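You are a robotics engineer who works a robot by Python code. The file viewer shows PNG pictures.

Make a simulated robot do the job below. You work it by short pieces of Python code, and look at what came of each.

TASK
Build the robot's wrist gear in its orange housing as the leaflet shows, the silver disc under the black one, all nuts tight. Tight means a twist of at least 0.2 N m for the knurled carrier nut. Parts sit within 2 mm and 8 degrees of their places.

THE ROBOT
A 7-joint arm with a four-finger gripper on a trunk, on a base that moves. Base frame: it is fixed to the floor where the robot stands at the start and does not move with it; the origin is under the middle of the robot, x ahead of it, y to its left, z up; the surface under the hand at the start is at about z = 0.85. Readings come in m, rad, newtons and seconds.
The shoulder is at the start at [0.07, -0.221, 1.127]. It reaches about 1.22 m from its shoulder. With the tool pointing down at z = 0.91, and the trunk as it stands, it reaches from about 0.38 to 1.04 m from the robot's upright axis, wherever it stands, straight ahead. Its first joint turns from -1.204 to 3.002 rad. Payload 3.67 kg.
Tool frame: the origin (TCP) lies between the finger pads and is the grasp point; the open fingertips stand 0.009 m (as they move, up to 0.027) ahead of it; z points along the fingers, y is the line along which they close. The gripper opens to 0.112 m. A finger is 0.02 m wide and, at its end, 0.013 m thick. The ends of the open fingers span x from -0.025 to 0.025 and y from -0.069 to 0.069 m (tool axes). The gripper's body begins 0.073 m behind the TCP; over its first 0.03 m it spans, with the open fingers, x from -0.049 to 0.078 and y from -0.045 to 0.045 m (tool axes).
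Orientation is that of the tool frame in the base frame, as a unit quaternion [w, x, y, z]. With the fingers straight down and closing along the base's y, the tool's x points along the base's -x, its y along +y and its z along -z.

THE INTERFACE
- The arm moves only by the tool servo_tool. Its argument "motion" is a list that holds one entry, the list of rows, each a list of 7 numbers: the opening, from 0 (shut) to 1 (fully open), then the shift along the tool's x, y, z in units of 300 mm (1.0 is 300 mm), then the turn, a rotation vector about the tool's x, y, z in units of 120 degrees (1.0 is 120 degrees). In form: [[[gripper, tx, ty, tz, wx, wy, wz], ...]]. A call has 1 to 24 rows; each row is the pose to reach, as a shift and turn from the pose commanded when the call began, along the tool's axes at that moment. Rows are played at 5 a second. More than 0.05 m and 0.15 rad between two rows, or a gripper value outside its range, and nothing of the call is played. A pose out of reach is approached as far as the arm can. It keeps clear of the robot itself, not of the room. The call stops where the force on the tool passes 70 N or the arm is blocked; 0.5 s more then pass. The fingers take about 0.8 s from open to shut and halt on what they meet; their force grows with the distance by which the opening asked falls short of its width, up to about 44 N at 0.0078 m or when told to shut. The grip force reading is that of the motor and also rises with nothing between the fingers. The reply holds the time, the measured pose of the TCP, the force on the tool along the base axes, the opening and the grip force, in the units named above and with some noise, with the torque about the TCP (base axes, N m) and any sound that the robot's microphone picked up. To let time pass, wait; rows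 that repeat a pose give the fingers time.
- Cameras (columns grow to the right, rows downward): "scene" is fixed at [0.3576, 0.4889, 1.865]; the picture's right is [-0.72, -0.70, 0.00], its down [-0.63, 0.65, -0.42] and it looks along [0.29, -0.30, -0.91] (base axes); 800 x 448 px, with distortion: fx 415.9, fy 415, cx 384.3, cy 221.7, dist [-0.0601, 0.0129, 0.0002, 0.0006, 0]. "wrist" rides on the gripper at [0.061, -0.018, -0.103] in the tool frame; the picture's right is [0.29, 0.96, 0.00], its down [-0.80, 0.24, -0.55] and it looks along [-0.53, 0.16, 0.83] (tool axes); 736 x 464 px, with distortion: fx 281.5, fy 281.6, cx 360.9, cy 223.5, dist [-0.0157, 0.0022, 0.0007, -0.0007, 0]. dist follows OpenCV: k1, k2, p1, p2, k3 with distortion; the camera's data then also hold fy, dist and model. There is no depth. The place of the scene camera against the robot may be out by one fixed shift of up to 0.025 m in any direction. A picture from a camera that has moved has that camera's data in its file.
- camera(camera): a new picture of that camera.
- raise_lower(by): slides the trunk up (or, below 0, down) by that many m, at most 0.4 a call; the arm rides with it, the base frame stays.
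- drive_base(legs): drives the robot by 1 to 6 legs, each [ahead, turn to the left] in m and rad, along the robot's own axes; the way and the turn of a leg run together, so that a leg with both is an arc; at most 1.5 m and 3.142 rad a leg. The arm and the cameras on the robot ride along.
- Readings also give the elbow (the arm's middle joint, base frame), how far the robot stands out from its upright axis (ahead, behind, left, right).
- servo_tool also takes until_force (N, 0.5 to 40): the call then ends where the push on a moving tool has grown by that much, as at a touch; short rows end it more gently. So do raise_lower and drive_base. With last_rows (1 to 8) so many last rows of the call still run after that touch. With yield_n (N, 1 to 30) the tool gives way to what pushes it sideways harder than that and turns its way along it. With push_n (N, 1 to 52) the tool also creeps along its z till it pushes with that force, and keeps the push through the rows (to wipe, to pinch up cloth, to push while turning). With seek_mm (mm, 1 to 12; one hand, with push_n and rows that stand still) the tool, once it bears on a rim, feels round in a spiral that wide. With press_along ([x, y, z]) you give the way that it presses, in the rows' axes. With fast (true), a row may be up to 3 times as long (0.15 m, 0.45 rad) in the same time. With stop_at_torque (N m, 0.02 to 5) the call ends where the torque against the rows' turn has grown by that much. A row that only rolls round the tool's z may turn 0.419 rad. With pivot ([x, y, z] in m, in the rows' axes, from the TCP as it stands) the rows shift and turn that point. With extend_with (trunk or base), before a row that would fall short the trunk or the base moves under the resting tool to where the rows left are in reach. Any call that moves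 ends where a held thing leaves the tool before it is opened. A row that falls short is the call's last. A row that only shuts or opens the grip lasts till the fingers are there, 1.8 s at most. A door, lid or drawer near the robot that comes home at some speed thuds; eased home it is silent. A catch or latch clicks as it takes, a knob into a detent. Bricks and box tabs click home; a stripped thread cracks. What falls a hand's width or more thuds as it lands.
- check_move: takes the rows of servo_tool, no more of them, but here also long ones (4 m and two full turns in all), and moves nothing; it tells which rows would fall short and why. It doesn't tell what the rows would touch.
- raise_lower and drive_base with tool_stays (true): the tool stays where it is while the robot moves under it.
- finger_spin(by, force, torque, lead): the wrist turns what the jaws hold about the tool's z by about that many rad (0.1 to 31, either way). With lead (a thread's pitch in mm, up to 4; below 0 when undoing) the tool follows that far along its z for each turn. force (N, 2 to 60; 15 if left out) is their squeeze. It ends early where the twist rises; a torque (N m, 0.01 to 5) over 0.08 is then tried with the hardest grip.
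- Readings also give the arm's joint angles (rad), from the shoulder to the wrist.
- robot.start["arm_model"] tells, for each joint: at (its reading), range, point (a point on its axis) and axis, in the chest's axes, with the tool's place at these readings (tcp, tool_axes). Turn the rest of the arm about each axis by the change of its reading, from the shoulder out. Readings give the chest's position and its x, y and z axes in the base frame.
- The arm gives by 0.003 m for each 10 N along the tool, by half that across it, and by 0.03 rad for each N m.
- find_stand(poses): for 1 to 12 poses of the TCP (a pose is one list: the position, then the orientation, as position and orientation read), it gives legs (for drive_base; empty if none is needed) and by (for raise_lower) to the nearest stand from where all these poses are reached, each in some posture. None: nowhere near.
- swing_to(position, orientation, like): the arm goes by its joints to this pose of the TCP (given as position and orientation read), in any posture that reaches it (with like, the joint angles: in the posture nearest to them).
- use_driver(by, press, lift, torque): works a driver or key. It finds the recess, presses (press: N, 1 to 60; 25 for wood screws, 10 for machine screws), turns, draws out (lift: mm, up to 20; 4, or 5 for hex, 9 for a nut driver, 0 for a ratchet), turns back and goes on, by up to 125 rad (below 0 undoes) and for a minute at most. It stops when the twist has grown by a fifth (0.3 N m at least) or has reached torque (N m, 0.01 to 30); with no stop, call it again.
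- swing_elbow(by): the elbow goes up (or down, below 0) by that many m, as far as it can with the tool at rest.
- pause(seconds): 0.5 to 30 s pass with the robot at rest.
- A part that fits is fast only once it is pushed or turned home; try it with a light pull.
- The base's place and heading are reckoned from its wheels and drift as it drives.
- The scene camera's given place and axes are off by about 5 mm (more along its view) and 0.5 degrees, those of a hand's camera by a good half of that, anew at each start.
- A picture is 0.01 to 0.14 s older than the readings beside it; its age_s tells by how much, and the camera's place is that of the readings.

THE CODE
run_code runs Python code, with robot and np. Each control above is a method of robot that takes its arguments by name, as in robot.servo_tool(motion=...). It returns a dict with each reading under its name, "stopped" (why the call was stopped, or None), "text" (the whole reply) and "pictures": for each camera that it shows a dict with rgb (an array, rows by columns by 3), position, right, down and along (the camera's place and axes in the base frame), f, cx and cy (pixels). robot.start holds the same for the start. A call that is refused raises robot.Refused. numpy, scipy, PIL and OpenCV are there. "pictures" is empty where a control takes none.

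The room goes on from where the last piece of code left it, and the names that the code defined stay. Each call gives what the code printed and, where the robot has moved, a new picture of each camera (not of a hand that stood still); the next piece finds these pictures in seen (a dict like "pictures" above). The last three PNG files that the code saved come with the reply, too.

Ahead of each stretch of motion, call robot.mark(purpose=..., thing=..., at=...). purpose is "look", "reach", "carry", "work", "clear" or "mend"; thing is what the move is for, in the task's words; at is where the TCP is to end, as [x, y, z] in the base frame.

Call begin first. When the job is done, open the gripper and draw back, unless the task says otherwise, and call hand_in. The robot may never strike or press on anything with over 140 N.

Request:
begin()

```text
The code runs in /workdir/runs/start0.
time_s: 0.0
position: [0.6187, -0.1511, 1.1442]
orientation: [0.0, 0.0, 1.0, 0.001]
wrist_force: [-0.9, -0.3, -0.2]
wrist_torque: [0.01, -0.02, -0.02]
gripper_width: 0.1119
finger_force: 0.0
joint angles: [2.915, 0.051, 0.182, 2.004, -0.112, -0.927, 0.234]
elbow: [0.224, -0.2401, 1.6233]
trunk travel left (down, up): [-0.575, 0.265]
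robot x, y, heading: [0.0055, -0.0005, 0.001]
stands out: [0.68, 0.28, 0.3, 0.308]
chest position: [0.0001, 0.0011, 1.1267]
chest axes: [[1.0, 0.0, -0.0001], [0.0, 1.0, 0.0003], [0.0001, -0.0003, 1.0]]
at 0 s; pictures: scene, wrist
```

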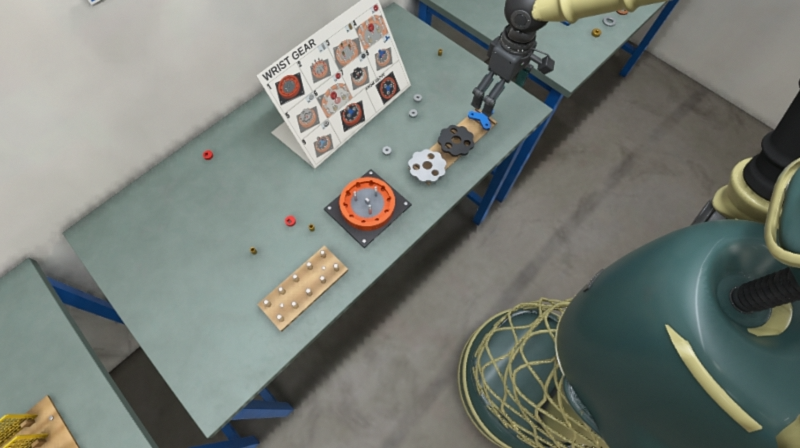

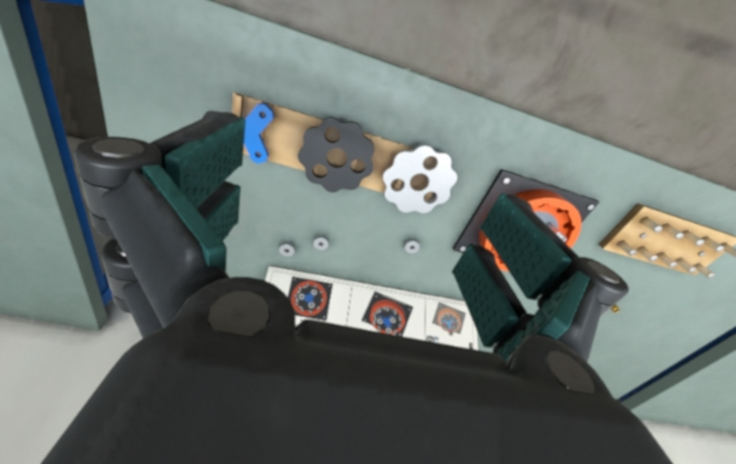

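```python
import cv2, numpy as np
from PIL import Image
print(robot.start.keys())
print(robot.start['arm_model'])
for k,v in robot.start['pictures'].items():
    print(k,{a:b for a,b in v.items() if a!='rgb'})
s=robot.start['pictures']['scene']['rgb']
def crop(img,x0,y0,x1,y1,sc,name):
    c=Image.fromarray(img).crop((x0,y0,x1,y1)).resize((int((x1-x0)*sc),int((y1-y0)*sc)),Image.BICUBIC); c.save(name)
crop(s,250,0,420,175,6,'a.png')
crop(s,240,80,510,340,4.5,'b.png')
print(robot.start['text'])
```

```text
dict_keys(['stopped', 'text', 'time_s', 'position', 'orientation', 'wrist_force', 'wrist_torque', 'gripper_width', 'finger_force', 'joint angles', 'elbow', 'trunk travel left (down, up)', 'robot x, y, heading', 'stands out', 'chest position', 'chest axes', 'pictures', 'arm_model'])
{'at': [2.914, 0.05096, 0.18186, 2.00311, -0.11222, -0.92607, 0.23405], 'range': [[-1.15192, 2.96706], [-0.40143, 2.56563], [-2.56563, 2.56563], [0.03491, 2.51327], [-2.86234, 2.86234], [-2.00713, 2.00713], [-3.00197, 3.00197]], 'point': [[0.0699, -0.1359, 0.0001], [0.0699, -0.2212, 0.0002], [0.105, -0.2291, 0.1519], [0.2221, -0.2409, 0.4983], [0.3637, -0.2114, 0.4351], [0.6175, -0.1509, 0.2389], [0.6175, -0.1509, 0.1839]], 'axis': [[0.0, -1.0, 0.0003], [0.9742, -0.0001, -0.2255], [0.2253, -0.0506, 0.973], [-0.1649, 0.9823, 0.0893], [0.7776, 0.1852, -0.6009], [0.2319, -0.9727, 0.0002], [0.0002, -0.0002, -1.0]], 'slides': [False, False, False, False, False, False, False], 'tcp': [0.6175, -0.151, 0.0174], 'tool_axes': [[-1.0, 0.0, -0.0002], [0.0, 1.0, -0.0002], [0.0002, -0.0002, -1.0]]}
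scene {'position': array([0.3576, 0.4889, 1.865 ]), 'right': array([-0.7154, -0.6987,  0.    ]), 'down': array([-0.6342,  0.6494, -0.4196]), 'along': array([ 0.2932, -0.3002, -0.9077]), 'f': 415.9, 'cx': 384.3, 'cy': 221.7, 'fy': 415.0, 'dist': array([-0.0601,  0.0129,  0.0002,  0.0006,  0.    ]), 'model': 'radial', 'age_s': 0.052}
wrist {'position': array([ 0.5563, -0.1696,  1.2458]), 'right': array([-0.2877,  0.9577,  0.0011]), 'down': array([0.7974, 0.2389, 0.5542]), 'along': array([ 0.5304,  0.1604, -0.8324]), 'f': 281.5, 'cx': 360.9, 'cy': 223.5, 'fy': 281.6, 'dist': array([-0.0157,  0.0022,  0.0007, -0.0007,  0.    ]), 'model': 'radial', 'age_s': 0.049}
time_s: 0.0
position: [0.6187, -0.1511, 1.1442]
orientation: [0.0, 0.0, 1.0, 0.001]
wrist_force: [-0.9, -0.3, -0.2]
wrist_torque: [0.01, -0.02, -0.02]
gripper_width: 0.1119
finger_force: 0.0
joint angles: [2.915, 0.051, 0.182, 2.004, -0.112, -0.927, 0.234]
elbow: [0.224, -0.2401, 1.6233]
trunk travel left (down, up): [-0.575, 0.265]
robot x, y, heading: [0.0055, -0.0005, 0.001]
stands out: [0.68, 0.28, 0.3, 0.308]
chest position: [0.0001, 0.0011, 1.1267]
chest axes: [[1.0, 0.0, -0.0001], [0.0, 1.0, 0.0003], [0.0001, -0.0003, 1.0]]
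at 0 s; pictures: a.png, b.png
```

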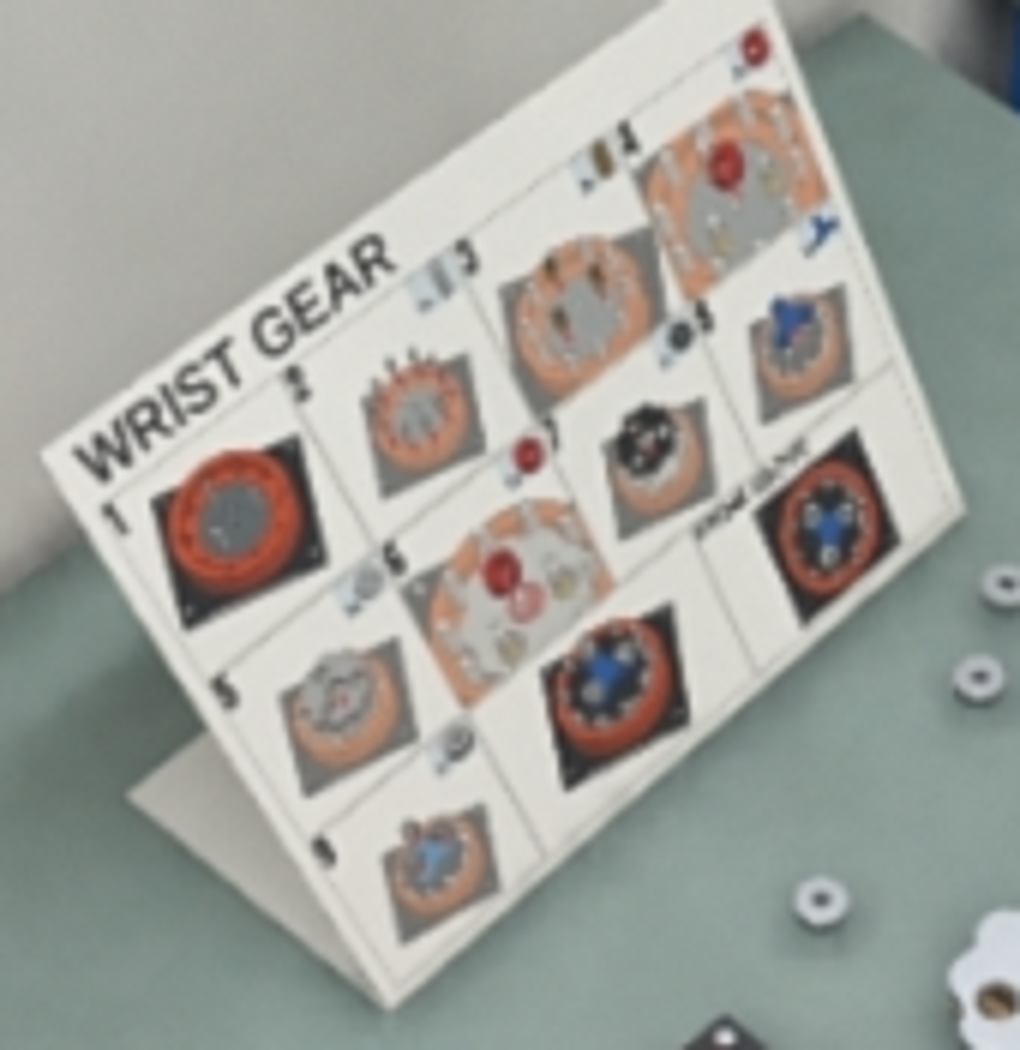

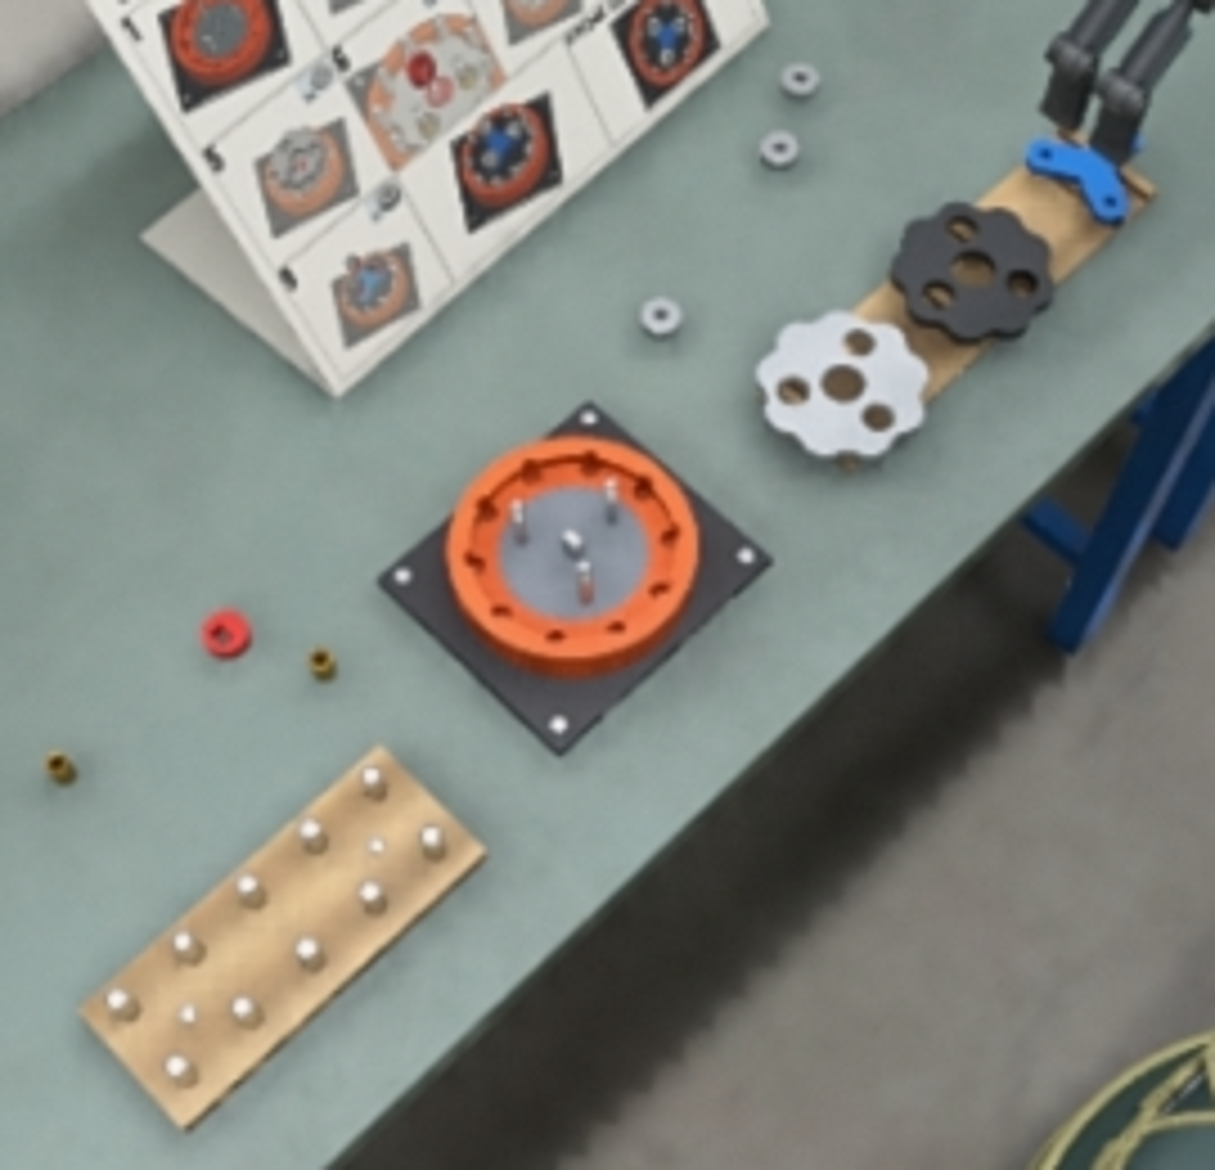

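```python
from scipy.spatial.transform import Rotation as Rot
np.set_printoptions(precision=4,suppress=True,linewidth=150)
def Kof(p): return np.array([[p['f'],0,p['cx']],[0,p['fy'],p['cy']],[0,0,1.]])
def Rof(p):
    M=np.array([p['right'],p['down'],p['along']]).T
    u,s,vt=np.linalg.svd(M); return u@vt
def ray(p,uv):
    n=cv2.undistortPoints(np.array(uv,float).reshape(-1,1,2),Kof(p),np.array(p['dist'],float)).reshape(-1,2)
    d=np.c_[n,np.ones(len(n))]@Rof(p).T
    return d/np.linalg.norm(d,axis=1)[:,None]
def onz(p,uv,z):
    d=ray(p,uv); o=np.array(p['position'])
    r=o+d*((z-o[2])/d[:,2])[:,None]
    return r[0] if np.ndim(uv)==1 else r
def proj(p,X):
    X=np.array(X,float); one=X.ndim==1
    Xc=(X.reshape(-1,3)-p['position'])@Rof(p)
    uv,_=cv2.projectPoints(Xc,np.zeros(3),np.zeros(3),Kof(p),np.array(p['dist'],float))
    uv=uv.reshape(-1,2); return uv[0] if one else uv
def tri(obs):
    A=np.zeros((3,3));b=np.zeros(3)
    for p,uv in obs:
        d=ray(p,uv)[0];M=np.eye(3)-np.outer(d,d);A+=M;b+=M@p['position']
    X=np.linalg.solve(A,b)
    return X,[np.round(proj(p,X)-uv,1) for p,uv in obs]
def avg(cam,n=8):
    ims=[];
    for i in range(n):
        r=robot.camera(camera=cam); p=r['pictures'][cam]; ims.append(p['rgb'].astype(float))
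    p=dict(p); p['rgb']=np.clip(np.mean(ims,0)+.5,0,255).astype(np.uint8); p['r']={k:v for k,v in r.items() if k!='pictures'}
    return p
S0=avg('scene',12); W0=avg('wrist',12)
print(S0['r'])
crop(W0['rgb'],200,70,736,360,3,'a.png')
crop(S0['rgb'],180,0,560,340,3.5,'b.png')
for n,a,b in [('silver',(427.2,165),(419.5,181.5)),('black',(456,139.5),(336,156.5)),('nut1',(386.7,150),(411.5,245.5)),('nut2',(413,113),(320.5,242.5)),('nut3',(417.5,97.3),(287.5,248.5))]:
    print(n,tri([(S0,a),(W0,b)]))
```

```text
{'stopped': None, 'text': 'taken', 'taken': ''}
silver (array([ 0.7026, -0.041 ,  0.8852]), [array([1.7, 2. ]), array([-1.7,  5. ])])
black (array([ 0.7008, -0.1628,  0.8858]), [array([1.7, 2. ]), array([-1.5,  5.4])])
nut1 (array([ 0.8227, -0.0028,  0.872 ]), [array([1.4, 2.6]), array([-2.1,  4.5])])
nut2 (array([ 0.8609, -0.1533,  0.871 ]), [array([0.9, 2.6]), array([-2.5,  4.1])])
nut3 (array([ 0.8913, -0.2061,  0.8711]), [array([0.7, 3. ]), array([-3.2,  4.5])])
at 0 s; pictures: a.png, b.png
```

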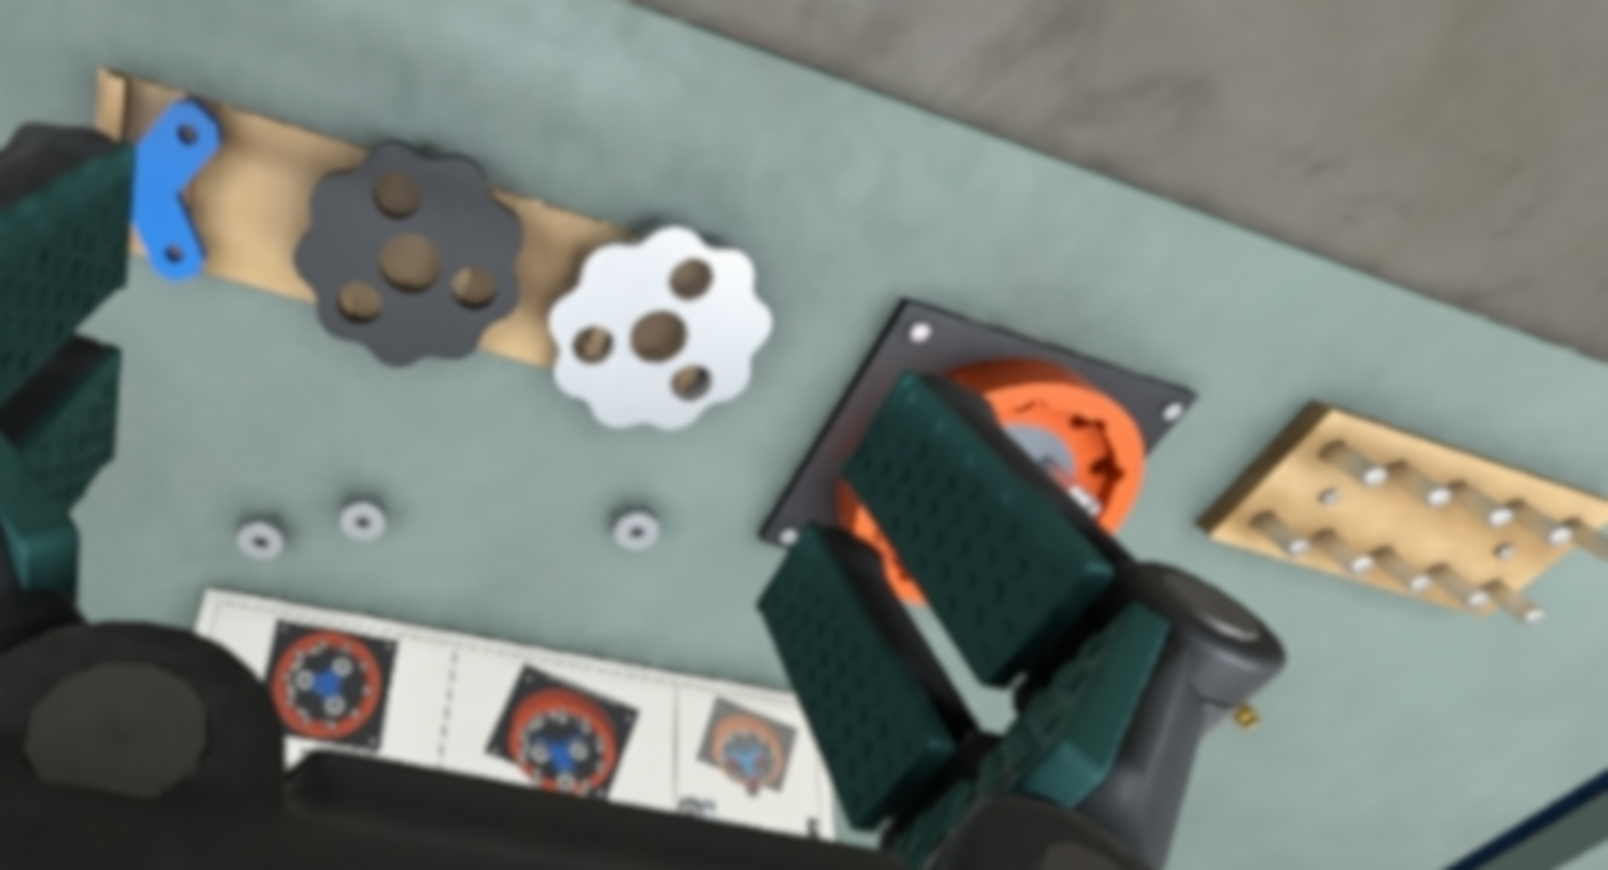

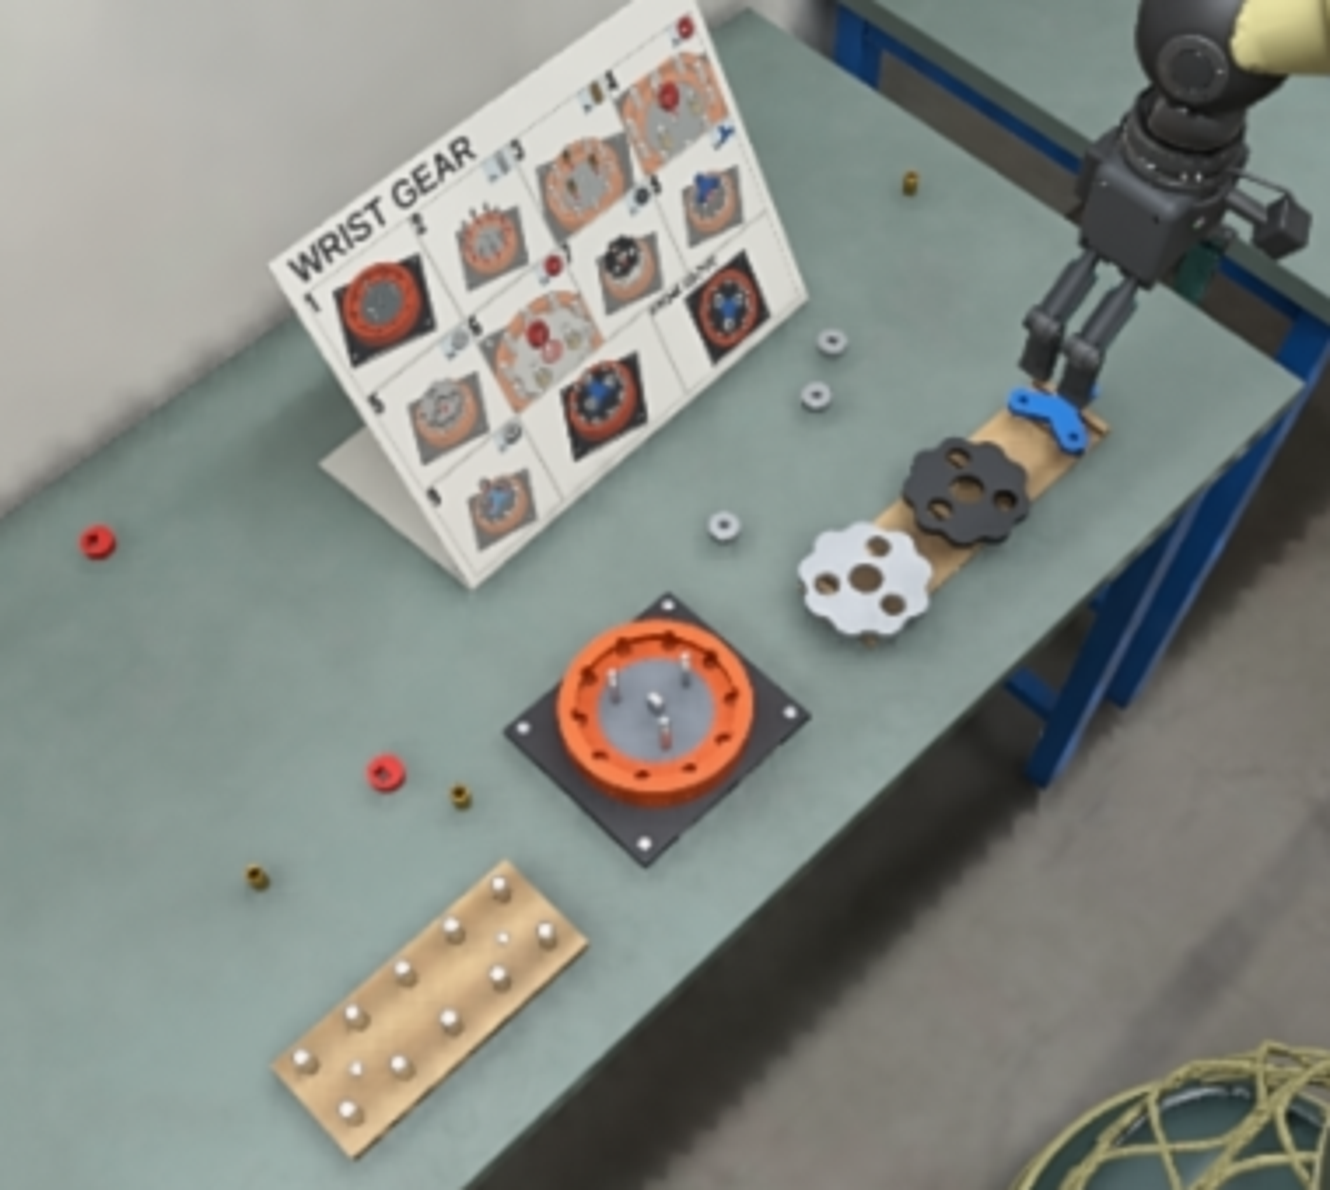

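```python
def f35(x,y): return (180+x/3.5-.5,y/3.5-.5)
for n,uv,z in [('cam far',(98,541),.86),('cam near',(385,772),.86),('bush1',(460,793),.865),('bush2',(257,874),.865),('bush3',(910,180),.865),('shaft',(655,700),.88),('pinA',(499,884),.9),('pinB',(546,931),.9),('pinC',(300,1057),.9),('pinD',(348,1110),.9),('silver',(865,578),.875),('black',(967,488),.875),('nut1',(724,525),.86),('nut2',(816,395),.86),('nut3',(832,340),.86),('leafL',(472,587),.85),('leafR',(808,298),.85),('leafBack',(319,464),.85),('tab corner',(1300,380),.85),('tab edge',(470,1188),.85),('plate1',(668,592),.858),('plate2',(810,715),.858),('plate3',(646,866),.858),('plate4',(503,730),.858)]:
    print(n,onz(S0,f35(*uv),z))
src=np.float32([f35(268,262),(365.5,-3),f35(808,298),f35(472,587)])
H=cv2.getPerspectiveTransform(src,np.float32([[0,0],[1400,0],[1400,1150],[0,1150]]))
Image.fromarray(cv2.warpPerspective(S0['rgb'],H,(1400,1150),flags=cv2.INTER_CUBIC)).save('a.png')
```

```text
cam far [1.204  0.3613 0.86  ]
cam near [0.8671 0.3304 0.86  ]
bush1 [0.8104 0.3027 0.865 ]
bush2 [0.8689 0.4519 0.865 ]
bush3 [ 0.9867 -0.417   0.865 ]
shaft [0.7554 0.1492 0.88  ]
pinA [0.7216 0.3369 0.9   ]
pinB [0.6721 0.3374 0.9   ]
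pinC [0.7252 0.5154 0.9   ]
pinD [0.6744 0.5156 0.9   ]
silver [ 0.7159 -0.0479  0.875 ]
black [ 0.7143 -0.1731  0.875 ]
nut1 [ 0.8395 -0.0131  0.86  ]
nut2 [ 0.8775 -0.1669  0.86  ]
nut3 [ 0.9094 -0.2227  0.86  ]
leafL [0.9499 0.17   0.85  ]
leafR [ 0.9641 -0.2513  0.85  ]
leafBack [1.1388 0.1792 0.85  ]
tab corner [ 0.587  -0.4913  0.85  ]
tab edge [0.5899 0.4926 0.85  ]
plate1 [0.8274 0.0646 0.858 ]
plate2 [0.6686 0.0667 0.858 ]
plate3 [0.6699 0.2443 0.858 ]
plate4 [0.83   0.2425 0.858 ]
at 0 s; pictures: a.png
```

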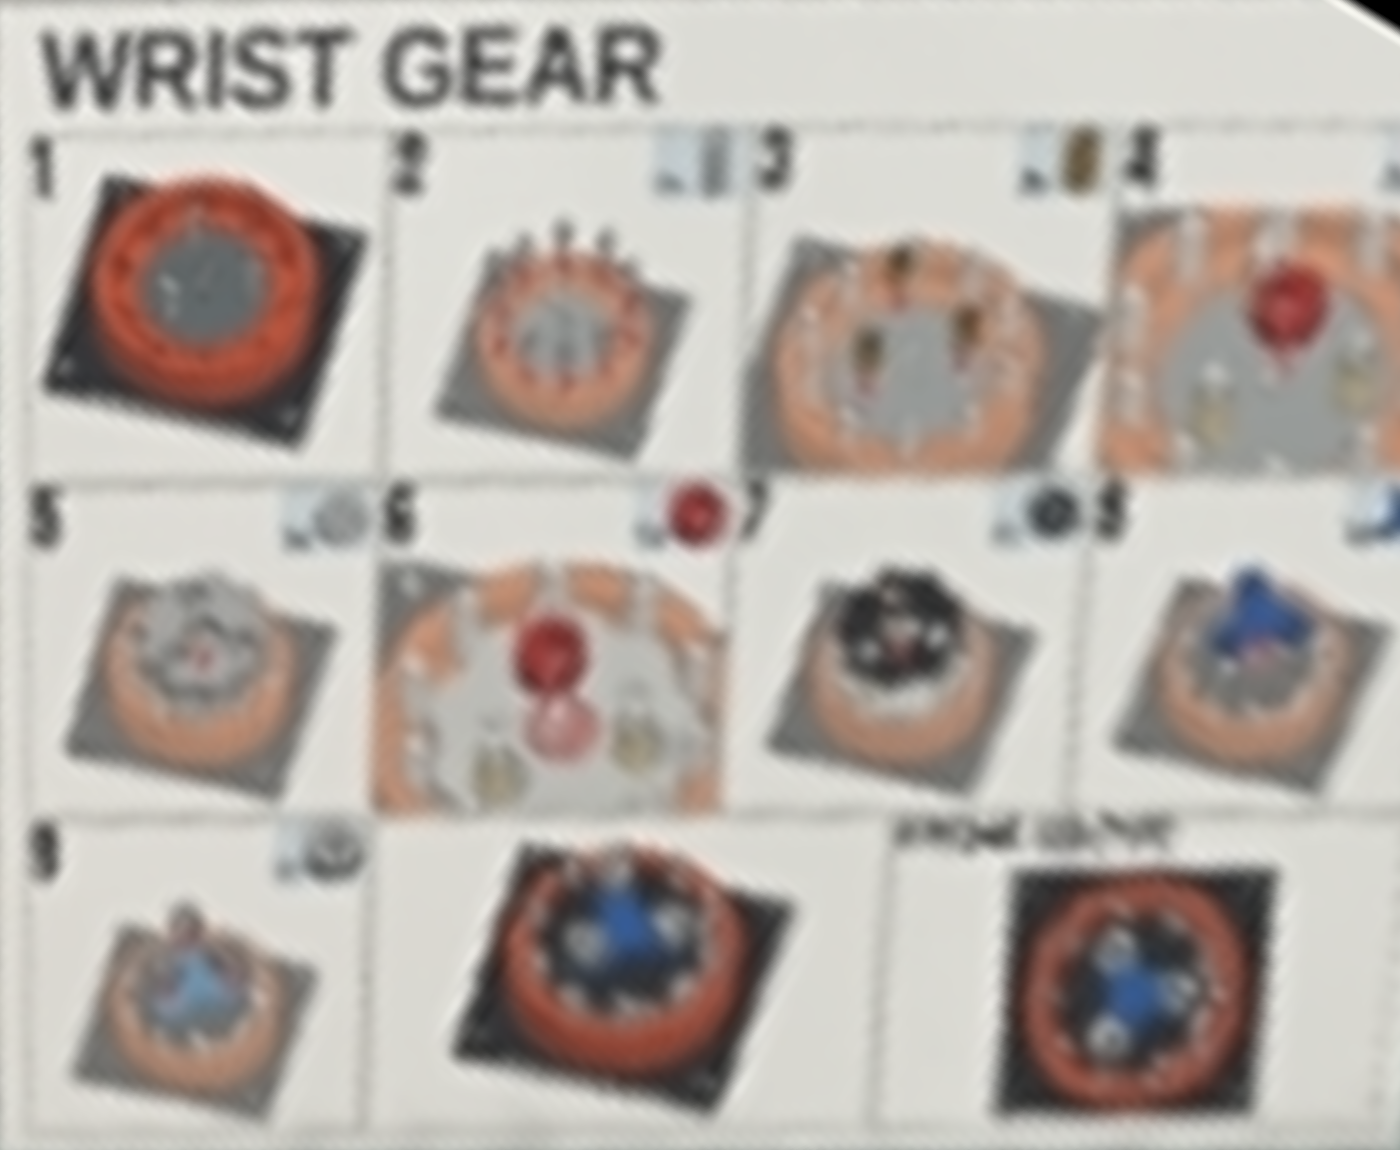

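```python
def Rdown(yaw):  # yaw about base z, 0 = start orientation
    return Rot.from_euler('z',yaw).as_matrix()@np.diag([-1.,1,-1])
def q_of(R):
    q=Rot.from_matrix(R).as_quat(); return [q[3],q[0],q[1],q[2]]
def R_of(q): return Rot.from_quat([q[1],q[2],q[3],q[0]]).as_matrix()
pts=[(1.2,.365,.865),(1.2,.365,.98),(.98,-.41,.865),(.67,.52,.89),(.67,.34,.89),(.75,.15,.89),(.75,.15,1.0),(.7,-.3,.88),(.86,.45,.865)]
r=robot.find_stand(poses=[list(p)+q_of(Rdown(0)) for p in pts]); print(r['text'])
AM=robot.start['arm_model']
def fk(q):
    T=np.eye(4); pts=[]
    for i in range(7):
        a=np.array(AM['axis'][i]);a/=np.linalg.norm(a);p=np.array(AM['point'][i])
        pts.append(T[:3,:3]@p+T[:3,3])
        R=Rot.from_rotvec(a*(q[i]-AM['at'][i])).as_matrix();M=np.eye(4);M[:3,:3]=R;M[:3,3]=p-R@p
        T=T@M
    return T[:3,:3]@np.array(AM['tcp'])+T[:3,3],T[:3,:3]@np.array(AM['tool_axes']).T,pts
from scipy.optimize import least_squares
rng_=np.array(AM['range'])
def ik(p,R,q0):
    def f(q):
        a,b,_=fk(q); return np.r_[(a-p)*10,Rot.from_matrix(b@R.T).as_rotvec()*3,(q-q0)*0.003]
    s=least_squares(f,np.clip(q0,rng_[:,0]+.02,rng_[:,1]-.02),bounds=(rng_[:,0]+.01,rng_[:,1]-.01)); return s.x,np.linalg.norm(s.fun[:6])
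for base in [(0.2,0.3),(0.22,0.22),(0.18,.4)]:
    print(base)
    for p in pts:
        q,e=ik(np.array(p)-[base[0],base[1],1.127],Rdown(0),np.array(AM['at'])); print(p,np.round(q,2),round(e,3),fk(q)[2][3]+[base[0],base[1],1.127])
crop(S0['rgb'],400,150,800,448,3,'a.png')
```

```text
legs: [[0.0, 0.541], [0.4373, 0.0], [0.0, -0.541]]
by: -0.2
(0.2, 0.3)
(1.2, 0.365, 0.865) [ 1.84 -0.26  0.17  0.63 -0.11 -1.21  0.33] 0.0 [0.7628 0.2179 1.2241]
(1.2, 0.365, 0.98) [ 1.95 -0.25  0.19  0.61 -0.09 -1.33  0.33] 0.0 [0.7492 0.2157 1.2798]
(0.98, -0.41, 0.865) [ 2.24  0.68 -0.1   1.22 -0.39 -0.93 -0.37] 0.0 [ 0.609  -0.2497  1.348 ]
(0.67, 0.52, 0.89) [ 2.6  -0.39  0.76  2.02 -0.25 -0.49  1.05] 0.0 [0.5342 0.3006 1.5178]
(0.67, 0.34, 0.89) [ 2.7  -0.31  0.5   2.3   0.11 -0.32  0.47] 0.0 [0.5087 0.2528 1.5566]
(0.75, 0.15, 0.89) [ 2.6  -0.04  0.15  2.28 -0.12 -0.33  0.26] 0.0 [0.5672 0.1053 1.5545]
(0.75, 0.15, 1.0) [ 2.81  0.01  0.17  2.26 -0.12 -0.56  0.26] 0.0 [0.4716 0.0798 1.6078]
(0.7, -0.3, 0.88) [ 2.76  0.58 -0.53  2.07 -0.56 -0.5  -0.23] 0.0 [ 0.4557 -0.2234  1.5091]
(0.86, 0.45, 0.865) [ 2.43 -0.39  0.41  1.75  0.   -0.59  0.56] 0.0 [0.6068 0.2909 1.4637]
(0.22, 0.22)
(1.2, 0.365, 0.865) [ 1.81 -0.35  0.18  0.55 -0.1  -1.24  0.41] 0.0 [0.7713 0.1822 1.2068]
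(1.2, 0.365, 0.98) [ 1.92 -0.34  0.2   0.53 -0.08 -1.37  0.4 ] 0.0 [0.7598 0.1799 1.2618]
(0.98, -0.41, 0.865) [ 2.33  0.6  -0.13  1.43 -0.41 -0.81 -0.26] 0.0 [ 0.6246 -0.3004  1.3921]
(0.67, 0.52, 0.89) [ 2.48 -0.39  0.91  1.89 -0.54 -0.62  1.39] 0.0 [0.5962 0.2239 1.4838]
(0.67, 0.34, 0.89) [ 2.73 -0.39  0.64  2.22  0.12 -0.36  0.62] 0.0 [0.5071 0.2174 1.5475]
(0.75, 0.15, 0.89) [ 2.62 -0.15  0.28  2.28 -0.03 -0.32  0.35] 0.0 [0.5739 0.0877 1.5551]
(0.75, 0.15, 1.0) [ 2.83 -0.09  0.31  2.26 -0.03 -0.56  0.35] 0.0 [0.4809 0.0544 1.609 ]
(0.7, -0.3, 0.88) [ 2.75  0.47 -0.49  2.23 -0.54 -0.38 -0.14] 0.0 [ 0.4953 -0.2531  1.5346]
(0.86, 0.45, 0.865) [ 2.37 -0.39  0.56  1.66 -0.23 -0.66  0.85] 0.0 [0.6414 0.2153 1.4454]
(0.18, 0.4)
(1.2, 0.365, 0.865) [ 1.85 -0.15  0.16  0.67 -0.12 -1.19  0.24] 0.0 [0.7533 0.2624 1.2335]
(1.2, 0.365, 0.98) [ 1.96 -0.15  0.18  0.65 -0.11 -1.31  0.23] 0.0 [0.7384 0.2608 1.2895]
(0.98, -0.41, 0.865) [ 2.06  0.74 -0.03  0.86 -0.34 -1.1  -0.53] 0.0 [ 0.6047 -0.1738  1.2738]
(0.67, 0.52, 0.89) [ 2.69 -0.39  0.58  2.15  0.12 -0.4   0.57] 0.0 [0.4856 0.3956 1.5384]
(0.67, 0.34, 0.89) [ 2.66 -0.17  0.32  2.36 -0.   -0.27  0.37] 0.0 [0.5159 0.2807 1.5637]
(0.75, 0.15, 0.89) [ 2.59  0.1  -0.01  2.24 -0.24 -0.36  0.17] 0.0 [0.5512 0.1257 1.5492]
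(0.75, 0.15, 1.0) [ 2.8   0.13  0.01  2.22 -0.23 -0.59  0.16] 0.0 [0.4564 0.111  1.6009]
(0.7, -0.3, 0.88) [ 2.77  0.71 -0.56  1.86 -0.57 -0.63 -0.35] 0.0 [ 0.4181 -0.1749  1.4711]
(0.86, 0.45, 0.865) [ 2.42 -0.29  0.31  1.83  0.01 -0.55  0.41] 0.0 [0.6024 0.337  1.4771]
at 0 s; pictures: scene, wrist, a.png
```

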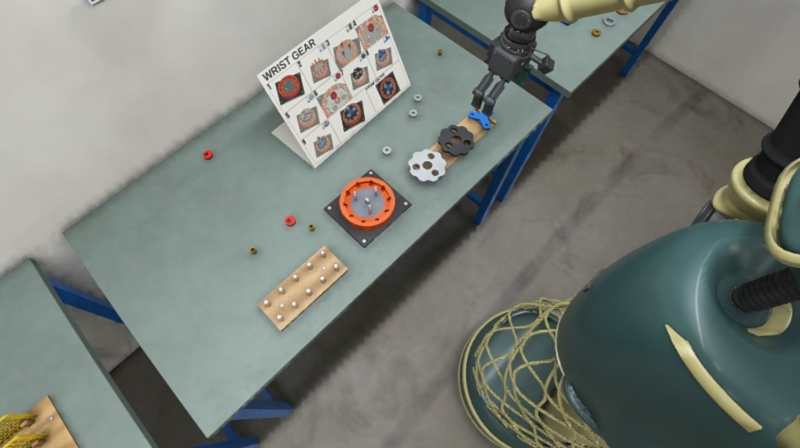

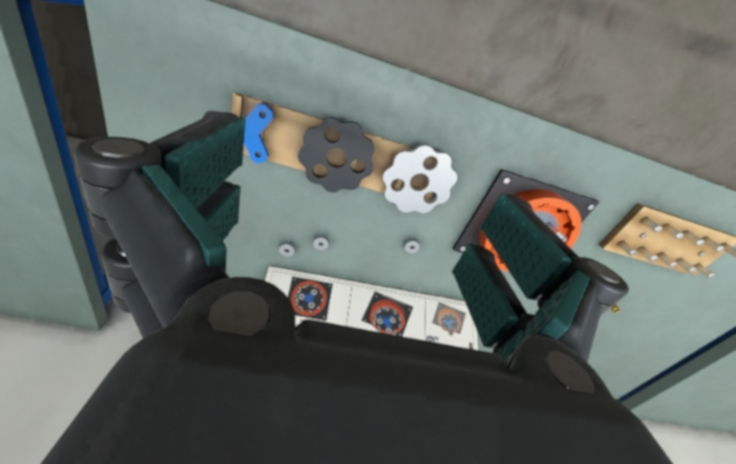

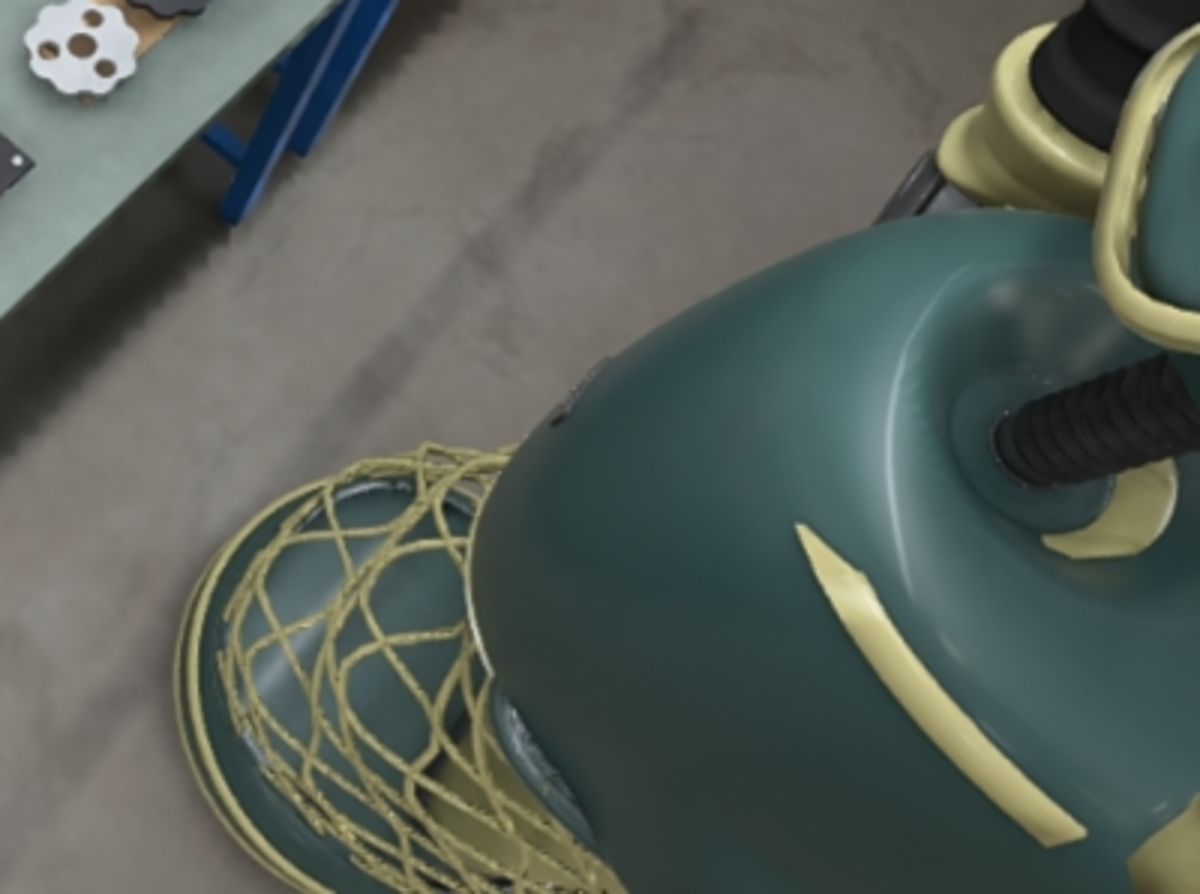

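```python
ps=np.array([np.r_[(lambda p:np.r_[p['position'],p['along']])(robot.camera(camera='wrist')['pictures']['wrist'])] for i in range(8)])
print(ps.mean(0),ps.std(0)*1000)
robot.mark(purpose='reach',thing='ring pins, housing and the other gear parts',at=[0.82,0.17,1.144])
a=np.arctan2(.32,.195)
r=robot.drive_base(legs=[[0,a],[float(np.hypot(.195,.32)),0],[0,-a]])
print(r['text'])
```

```text
[ 0.5563 -0.1696  1.2458  0.5304  0.1604 -0.8324] [0. 0. 0. 0. 0. 0.]
time_s: 7.9
position: [0.8113, 0.1868, 1.1434]
orientation: [0.0, -0.002, 1.0, -0.001]
wrist_force: [0.2, -1.3, -0.1]
wrist_torque: [0.0, 0.04, 0.0]
gripper_width: 0.1119
finger_force: 0.1
joint angles: [2.915, 0.051, 0.182, 2.002, -0.112, -0.927, 0.234]
elbow: [0.4147, 0.0955, 1.6247]
trunk travel left (down, up): [-0.575, 0.265]
robot x, y, heading: [0.1916, 0.3345, 0.002]
stands out: [0.68, 0.28, 0.3, 0.308]
chest position: [0.1922, 0.3352, 1.127]
chest axes: [[1.0, 0.0042, -0.0001], [-0.0042, 1.0, 0.0004], [0.0001, -0.0004, 1.0]]
at 8 s; pictures: scene, wrist
```

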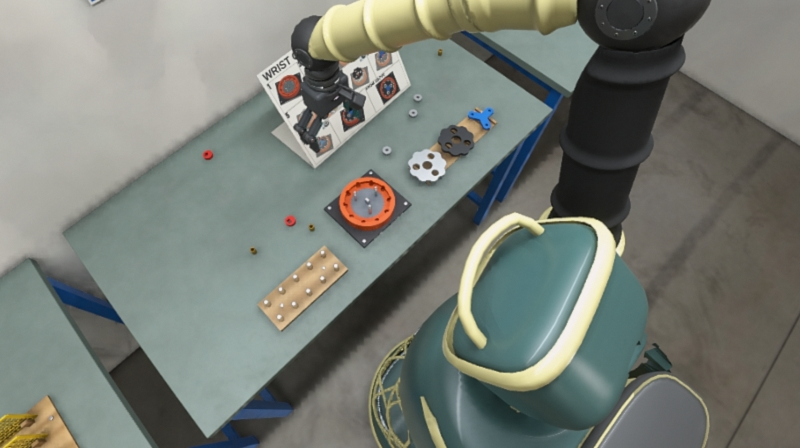

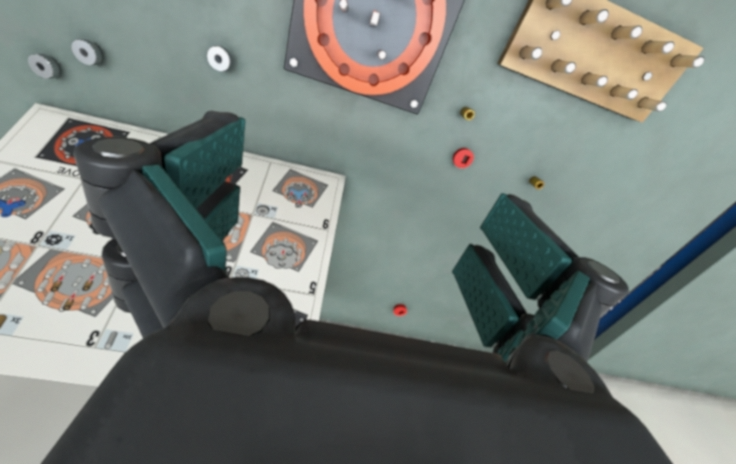

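```python
W1=avg('wrist',8); S1=avg('scene',8)
print({a:b for a,b in W1.items() if a not in('rgb','r')})
d=ray(S0,f35(268,262))[0]; o=S0['position']; print('top left',o+d*(0.172-o[1])/d[1])
d=ray(S0,(365.5,-3))[0]; print('top right',o+d*(-0.25-o[1])/d[1])
for n,uv,z in [('leafL',(345,175),.85),('leafR',(36,104),.85),('camfar',(400.5,310),.86),('camnear',(463.5,158),.86),('nut1',(218,58),.86),('shaft',(376,21),.9),('b1',(468.5,114.5),.865)]:
    print(n,onz(W1,uv,z))
print(tri([(W0,(411.5,245.5)),(W1,(218,58))]))
print(tri([(W0,(320.5,242.5)),(W1,(87,52))]))
crop(W1['rgb'],270,0,720,200,3.5,'a.png')
crop(S1['rgb'],390,90,510,200,8,'b.png')
```

```text
{'position': array([0.7489, 0.1687, 1.2476]), 'right': array([-0.2925,  0.9563,  0.001 ]), 'down': array([0.7968, 0.2431, 0.5532]), 'along': array([ 0.5288,  0.1626, -0.8331]), 'f': 281.5, 'cx': 360.9, 'cy': 223.5, 'fy': 281.6, 'dist': array([-0.0157,  0.0022,  0.0007, -0.0007,  0.    ]), 'model': 'radial', 'age_s': 0.019}
top left [1.1061 0.172  1.1049]
top right [ 1.1555 -0.25    1.0663]
leafL [0.9236 0.1972 0.85  ]
leafR [ 0.944  -0.2259  0.85  ]
camfar [1.1773 0.3864 0.86  ]
camnear [0.8438 0.3524 0.86  ]
nut1 [0.8175 0.0115 0.86  ]
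shaft [0.7304 0.1795 0.9   ]
b1 [0.7876 0.3277 0.865 ]
(array([0.8219, 0.0065, 0.8531]), [array([ 1.4, -1.5]), array([-2. ,  2.2])])
(array([ 0.8612, -0.1486,  0.8521]), [array([ 1.5, -1.9]), array([-2.6,  2.3])])
at 8 s; pictures: a.png, b.png
```

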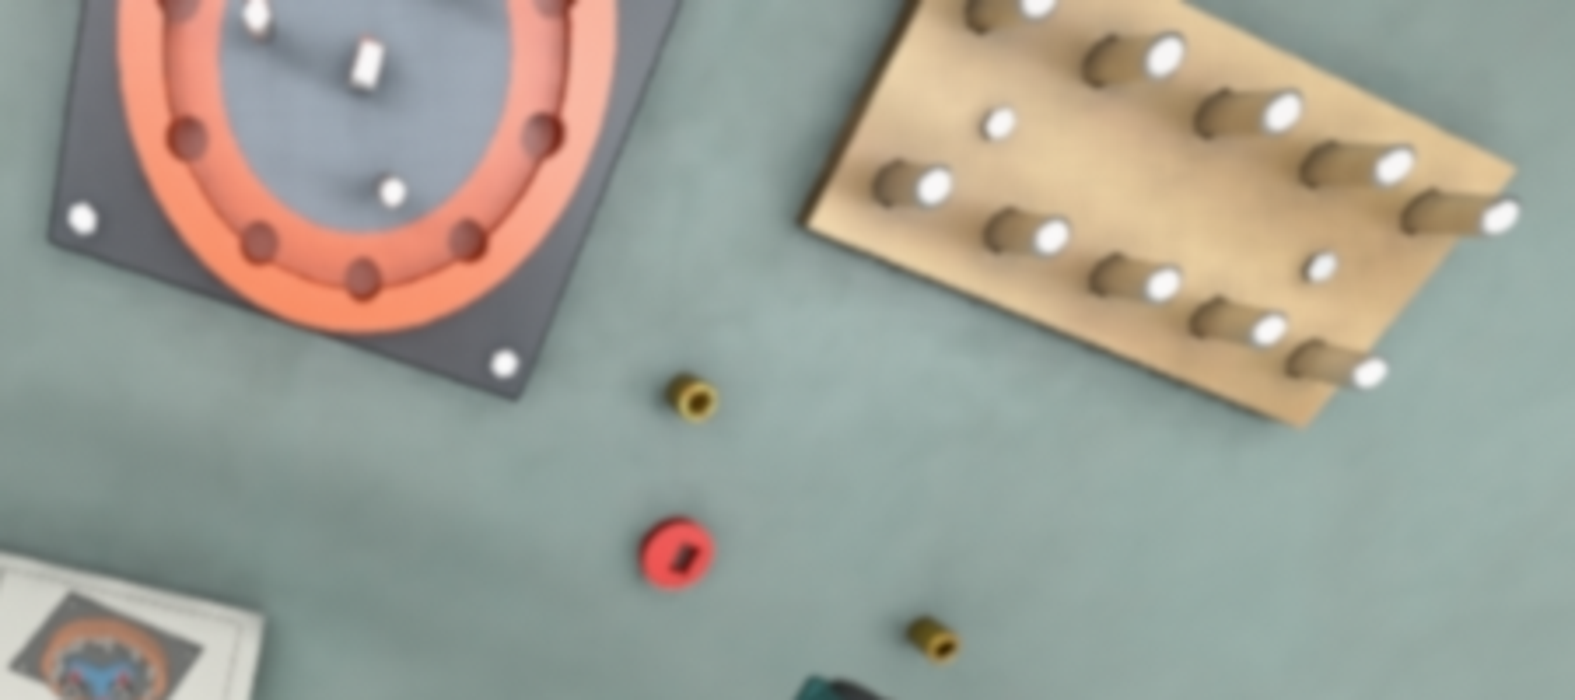

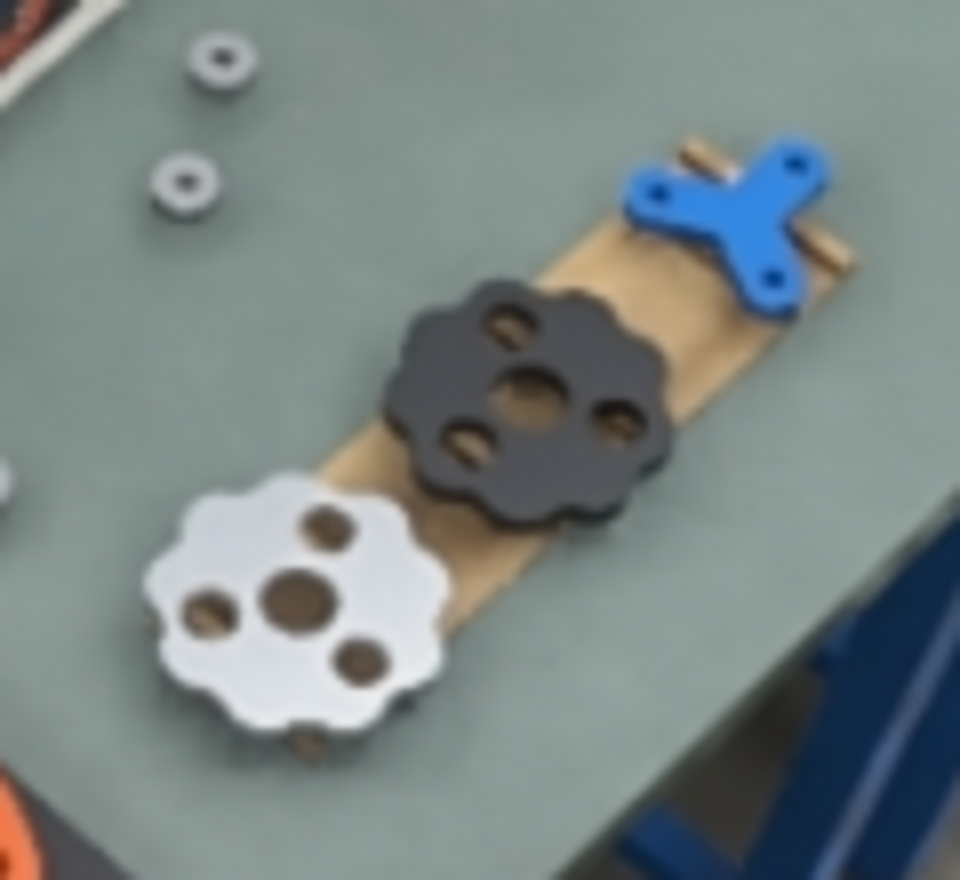

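```python
from scipy.spatial.transform import Slerp
CMD={'p':np.array(r['position']),'R':R_of(r['orientation']),'g':1.0}
LAST={'r':r}
def brief(r):
    R=R_of(r['orientation'])
    print('t',r['time_s'],'p',np.array(r['position']),'yaw %.1f'%np.degrees(np.arctan2(-R[1,0],-R[0,0])),'z-axis',R[:,2].round(3),'F',r['wrist_force'],'T',r['wrist_torque'],'w',r['gripper_width'],'ff',r['finger_force'],'stopped',r['stopped'])
    known=('time_s','position','orientation','wrist_force','wrist_torque','gripper_width','finger_force','joint angles','elbow','trunk','robot x','stands','chest','at ')
    ex=[l for l in r['text'].split('\n') if not l.startswith(known)]
    if ex: print('   ',' | '.join(ex))
def rows_of(poses):
    p0,R0=CMD['p'],CMD['R']
    return [[float(np.clip(g,0,1))]+[float(v) for v in R0.T@(p-p0)/.3]+[float(v) for v in Rot.from_matrix(R0.T@R).as_rotvec()/(2*np.pi/3)] for p,R,g in poses]
def resync(r):
    CMD['p']=np.array(r['position']);CMD['R']=R_of(r['orientation'])
def play(poses,quiet=False,**kw):
    r=None
    for i in range(0,len(poses),24):
        ch=poses[i:i+24]
        r=robot.servo_tool(motion=[rows_of(ch)],**kw); LAST['r']=r
        CMD['g']=ch[-1][2]
        if r['stopped'] or 'push_n' in kw or 'yield_n' in kw:
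            resync(r); break
        CMD['p'],CMD['R']=np.array(ch[-1][0],float),ch[-1][1]
    if not quiet: brief(r)
    return r
def path(wps,v=0.04,w=0.13,blend=0.025,acc=2.5):
    """wps: list of (p,R or None,g or None); smooth path from the commanded pose, eased at both ends"""
    P=[CMD['p']];Rs=[CMD['R']];G=[CMD['g']]
    for p,R,g in wps:
        P.append(np.array(p,float));Rs.append(Rs[-1] if R is None else R);G.append(G[-1] if g is None else g)
    P=np.array(P)
    L=[max(np.linalg.norm(P[i+1]-P[i])/v,Rot.from_matrix(Rs[i].T@Rs[i+1]).magnitude()/w,1e-3) for i in range(len(P)-1)]
    S=np.r_[0,np.cumsum(L)];T=S[-1]
    sl=Slerp(S,Rot.from_matrix(np.array(Rs)))
    def pos(s):
        for i in range(1,len(P)-1):
            l0=np.linalg.norm(P[i]-P[i-1]);l1=np.linalg.norm(P[i+1]-P[i])
            if min(l0,l1)<1e-5: continue
            b=min(blend,l0*.45,l1*.45); s0=S[i]-L[i-1]*b/l0; s1=S[i]+L[i]*b/l1
            if s0<s<s1:
                t=.5*(s-s0)/(S[i]-s0) if s<S[i] else .5+.5*(s-S[i])/(s1-S[i])
                A=P[i]+(P[i-1]-P[i])*b/l0;B=P[i]+(P[i+1]-P[i])*b/l1
                return (1-t)**2*A+2*t*(1-t)*P[i]+t*t*B
        return np.array([np.interp(s,S,P[:,k]) for k in range(3)])
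    n=max(2,int(np.ceil(T+acc)))
    tt=np.linspace(0,n,n*20+1);vel=np.minimum(1,np.minimum(tt,n-tt)/min(acc,n/2));cs=np.r_[0,np.cumsum((vel[1:]+vel[:-1]))];cs=cs/cs[-1]*T
    out=[]
    for k in range(1,n+1):
        s=min(cs[k*20],T); out.append((pos(s),sl(s).as_matrix(),float(np.interp(s,S,G))))
    return out
def go(*wps,hold=0,v=0.04,w=0.13,blend=0.025,acc=2.5,**kw):
    ps=path(wps,v,w,blend,acc); ps+= [ps[-1]]*hold
    return play(ps,**kw)
def gw(w): return w/0.112
# hand camera in the tool frame
Rt=R_of(r['orientation']); CAMp=Rt.T@(W1['position']-np.array(r['position'])); CAMR=Rt.T@Rof(W1); print(CAMp,CAMR.T)
def vcam(p,R):
    c=dict(W1); M=R@CAMR; c.update(position=p+R@CAMp,right=M[:,0],down=M[:,1],along=M[:,2]); return c
def leaf(u,v): # u 0 left..1 right, v 0 bottom..1 top
    return np.array([0.924,0.197,.85])+u*np.array([.02,-.423,0])+v*np.array([.16,.007,.255])
Rl=Rot.from_euler('z',-.05).as_matrix()@Rot.from_euler('y',-np.radians(42)).as_matrix()@Rdown(0)
pl=np.array([0.965,-0.075,1.11])
c=vcam(pl,Rl); im=W1['rgb'].copy()
for i in range(4):
    for j in range(3):
        q=proj(c,[leaf((i+a)/4,(j+b)*.295) for a,b in [(0,0),(1,0),(1,1),(0,1)]]).astype(np.int32)
        cv2.polylines(im,[q],True,(255,0,0) if (i,j) in [(3,2),(1,1)] else (0,0,255),1)
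Image.fromarray(im).save('a.png'); print(Rl[:,2],c['position'],(pl-leaf(.5,0))@np.array([-.847,-.04,.53]))
print(robot.check_move(motion=[rows_of([(pl,Rl,1)])])['text'])
```

```text
[ 0.0625 -0.0181 -0.1042] [[ 0.2886  0.9574 -0.0029]
 [-0.7978  0.2388 -0.5537]
 [-0.5294  0.1621  0.8327]]
[ 0.6683 -0.0334 -0.7431] [ 0.8481 -0.0872  1.1456] 0.11396300000000015
every row is in reach
at 8 s; pictures: scene, wrist, a.png
```

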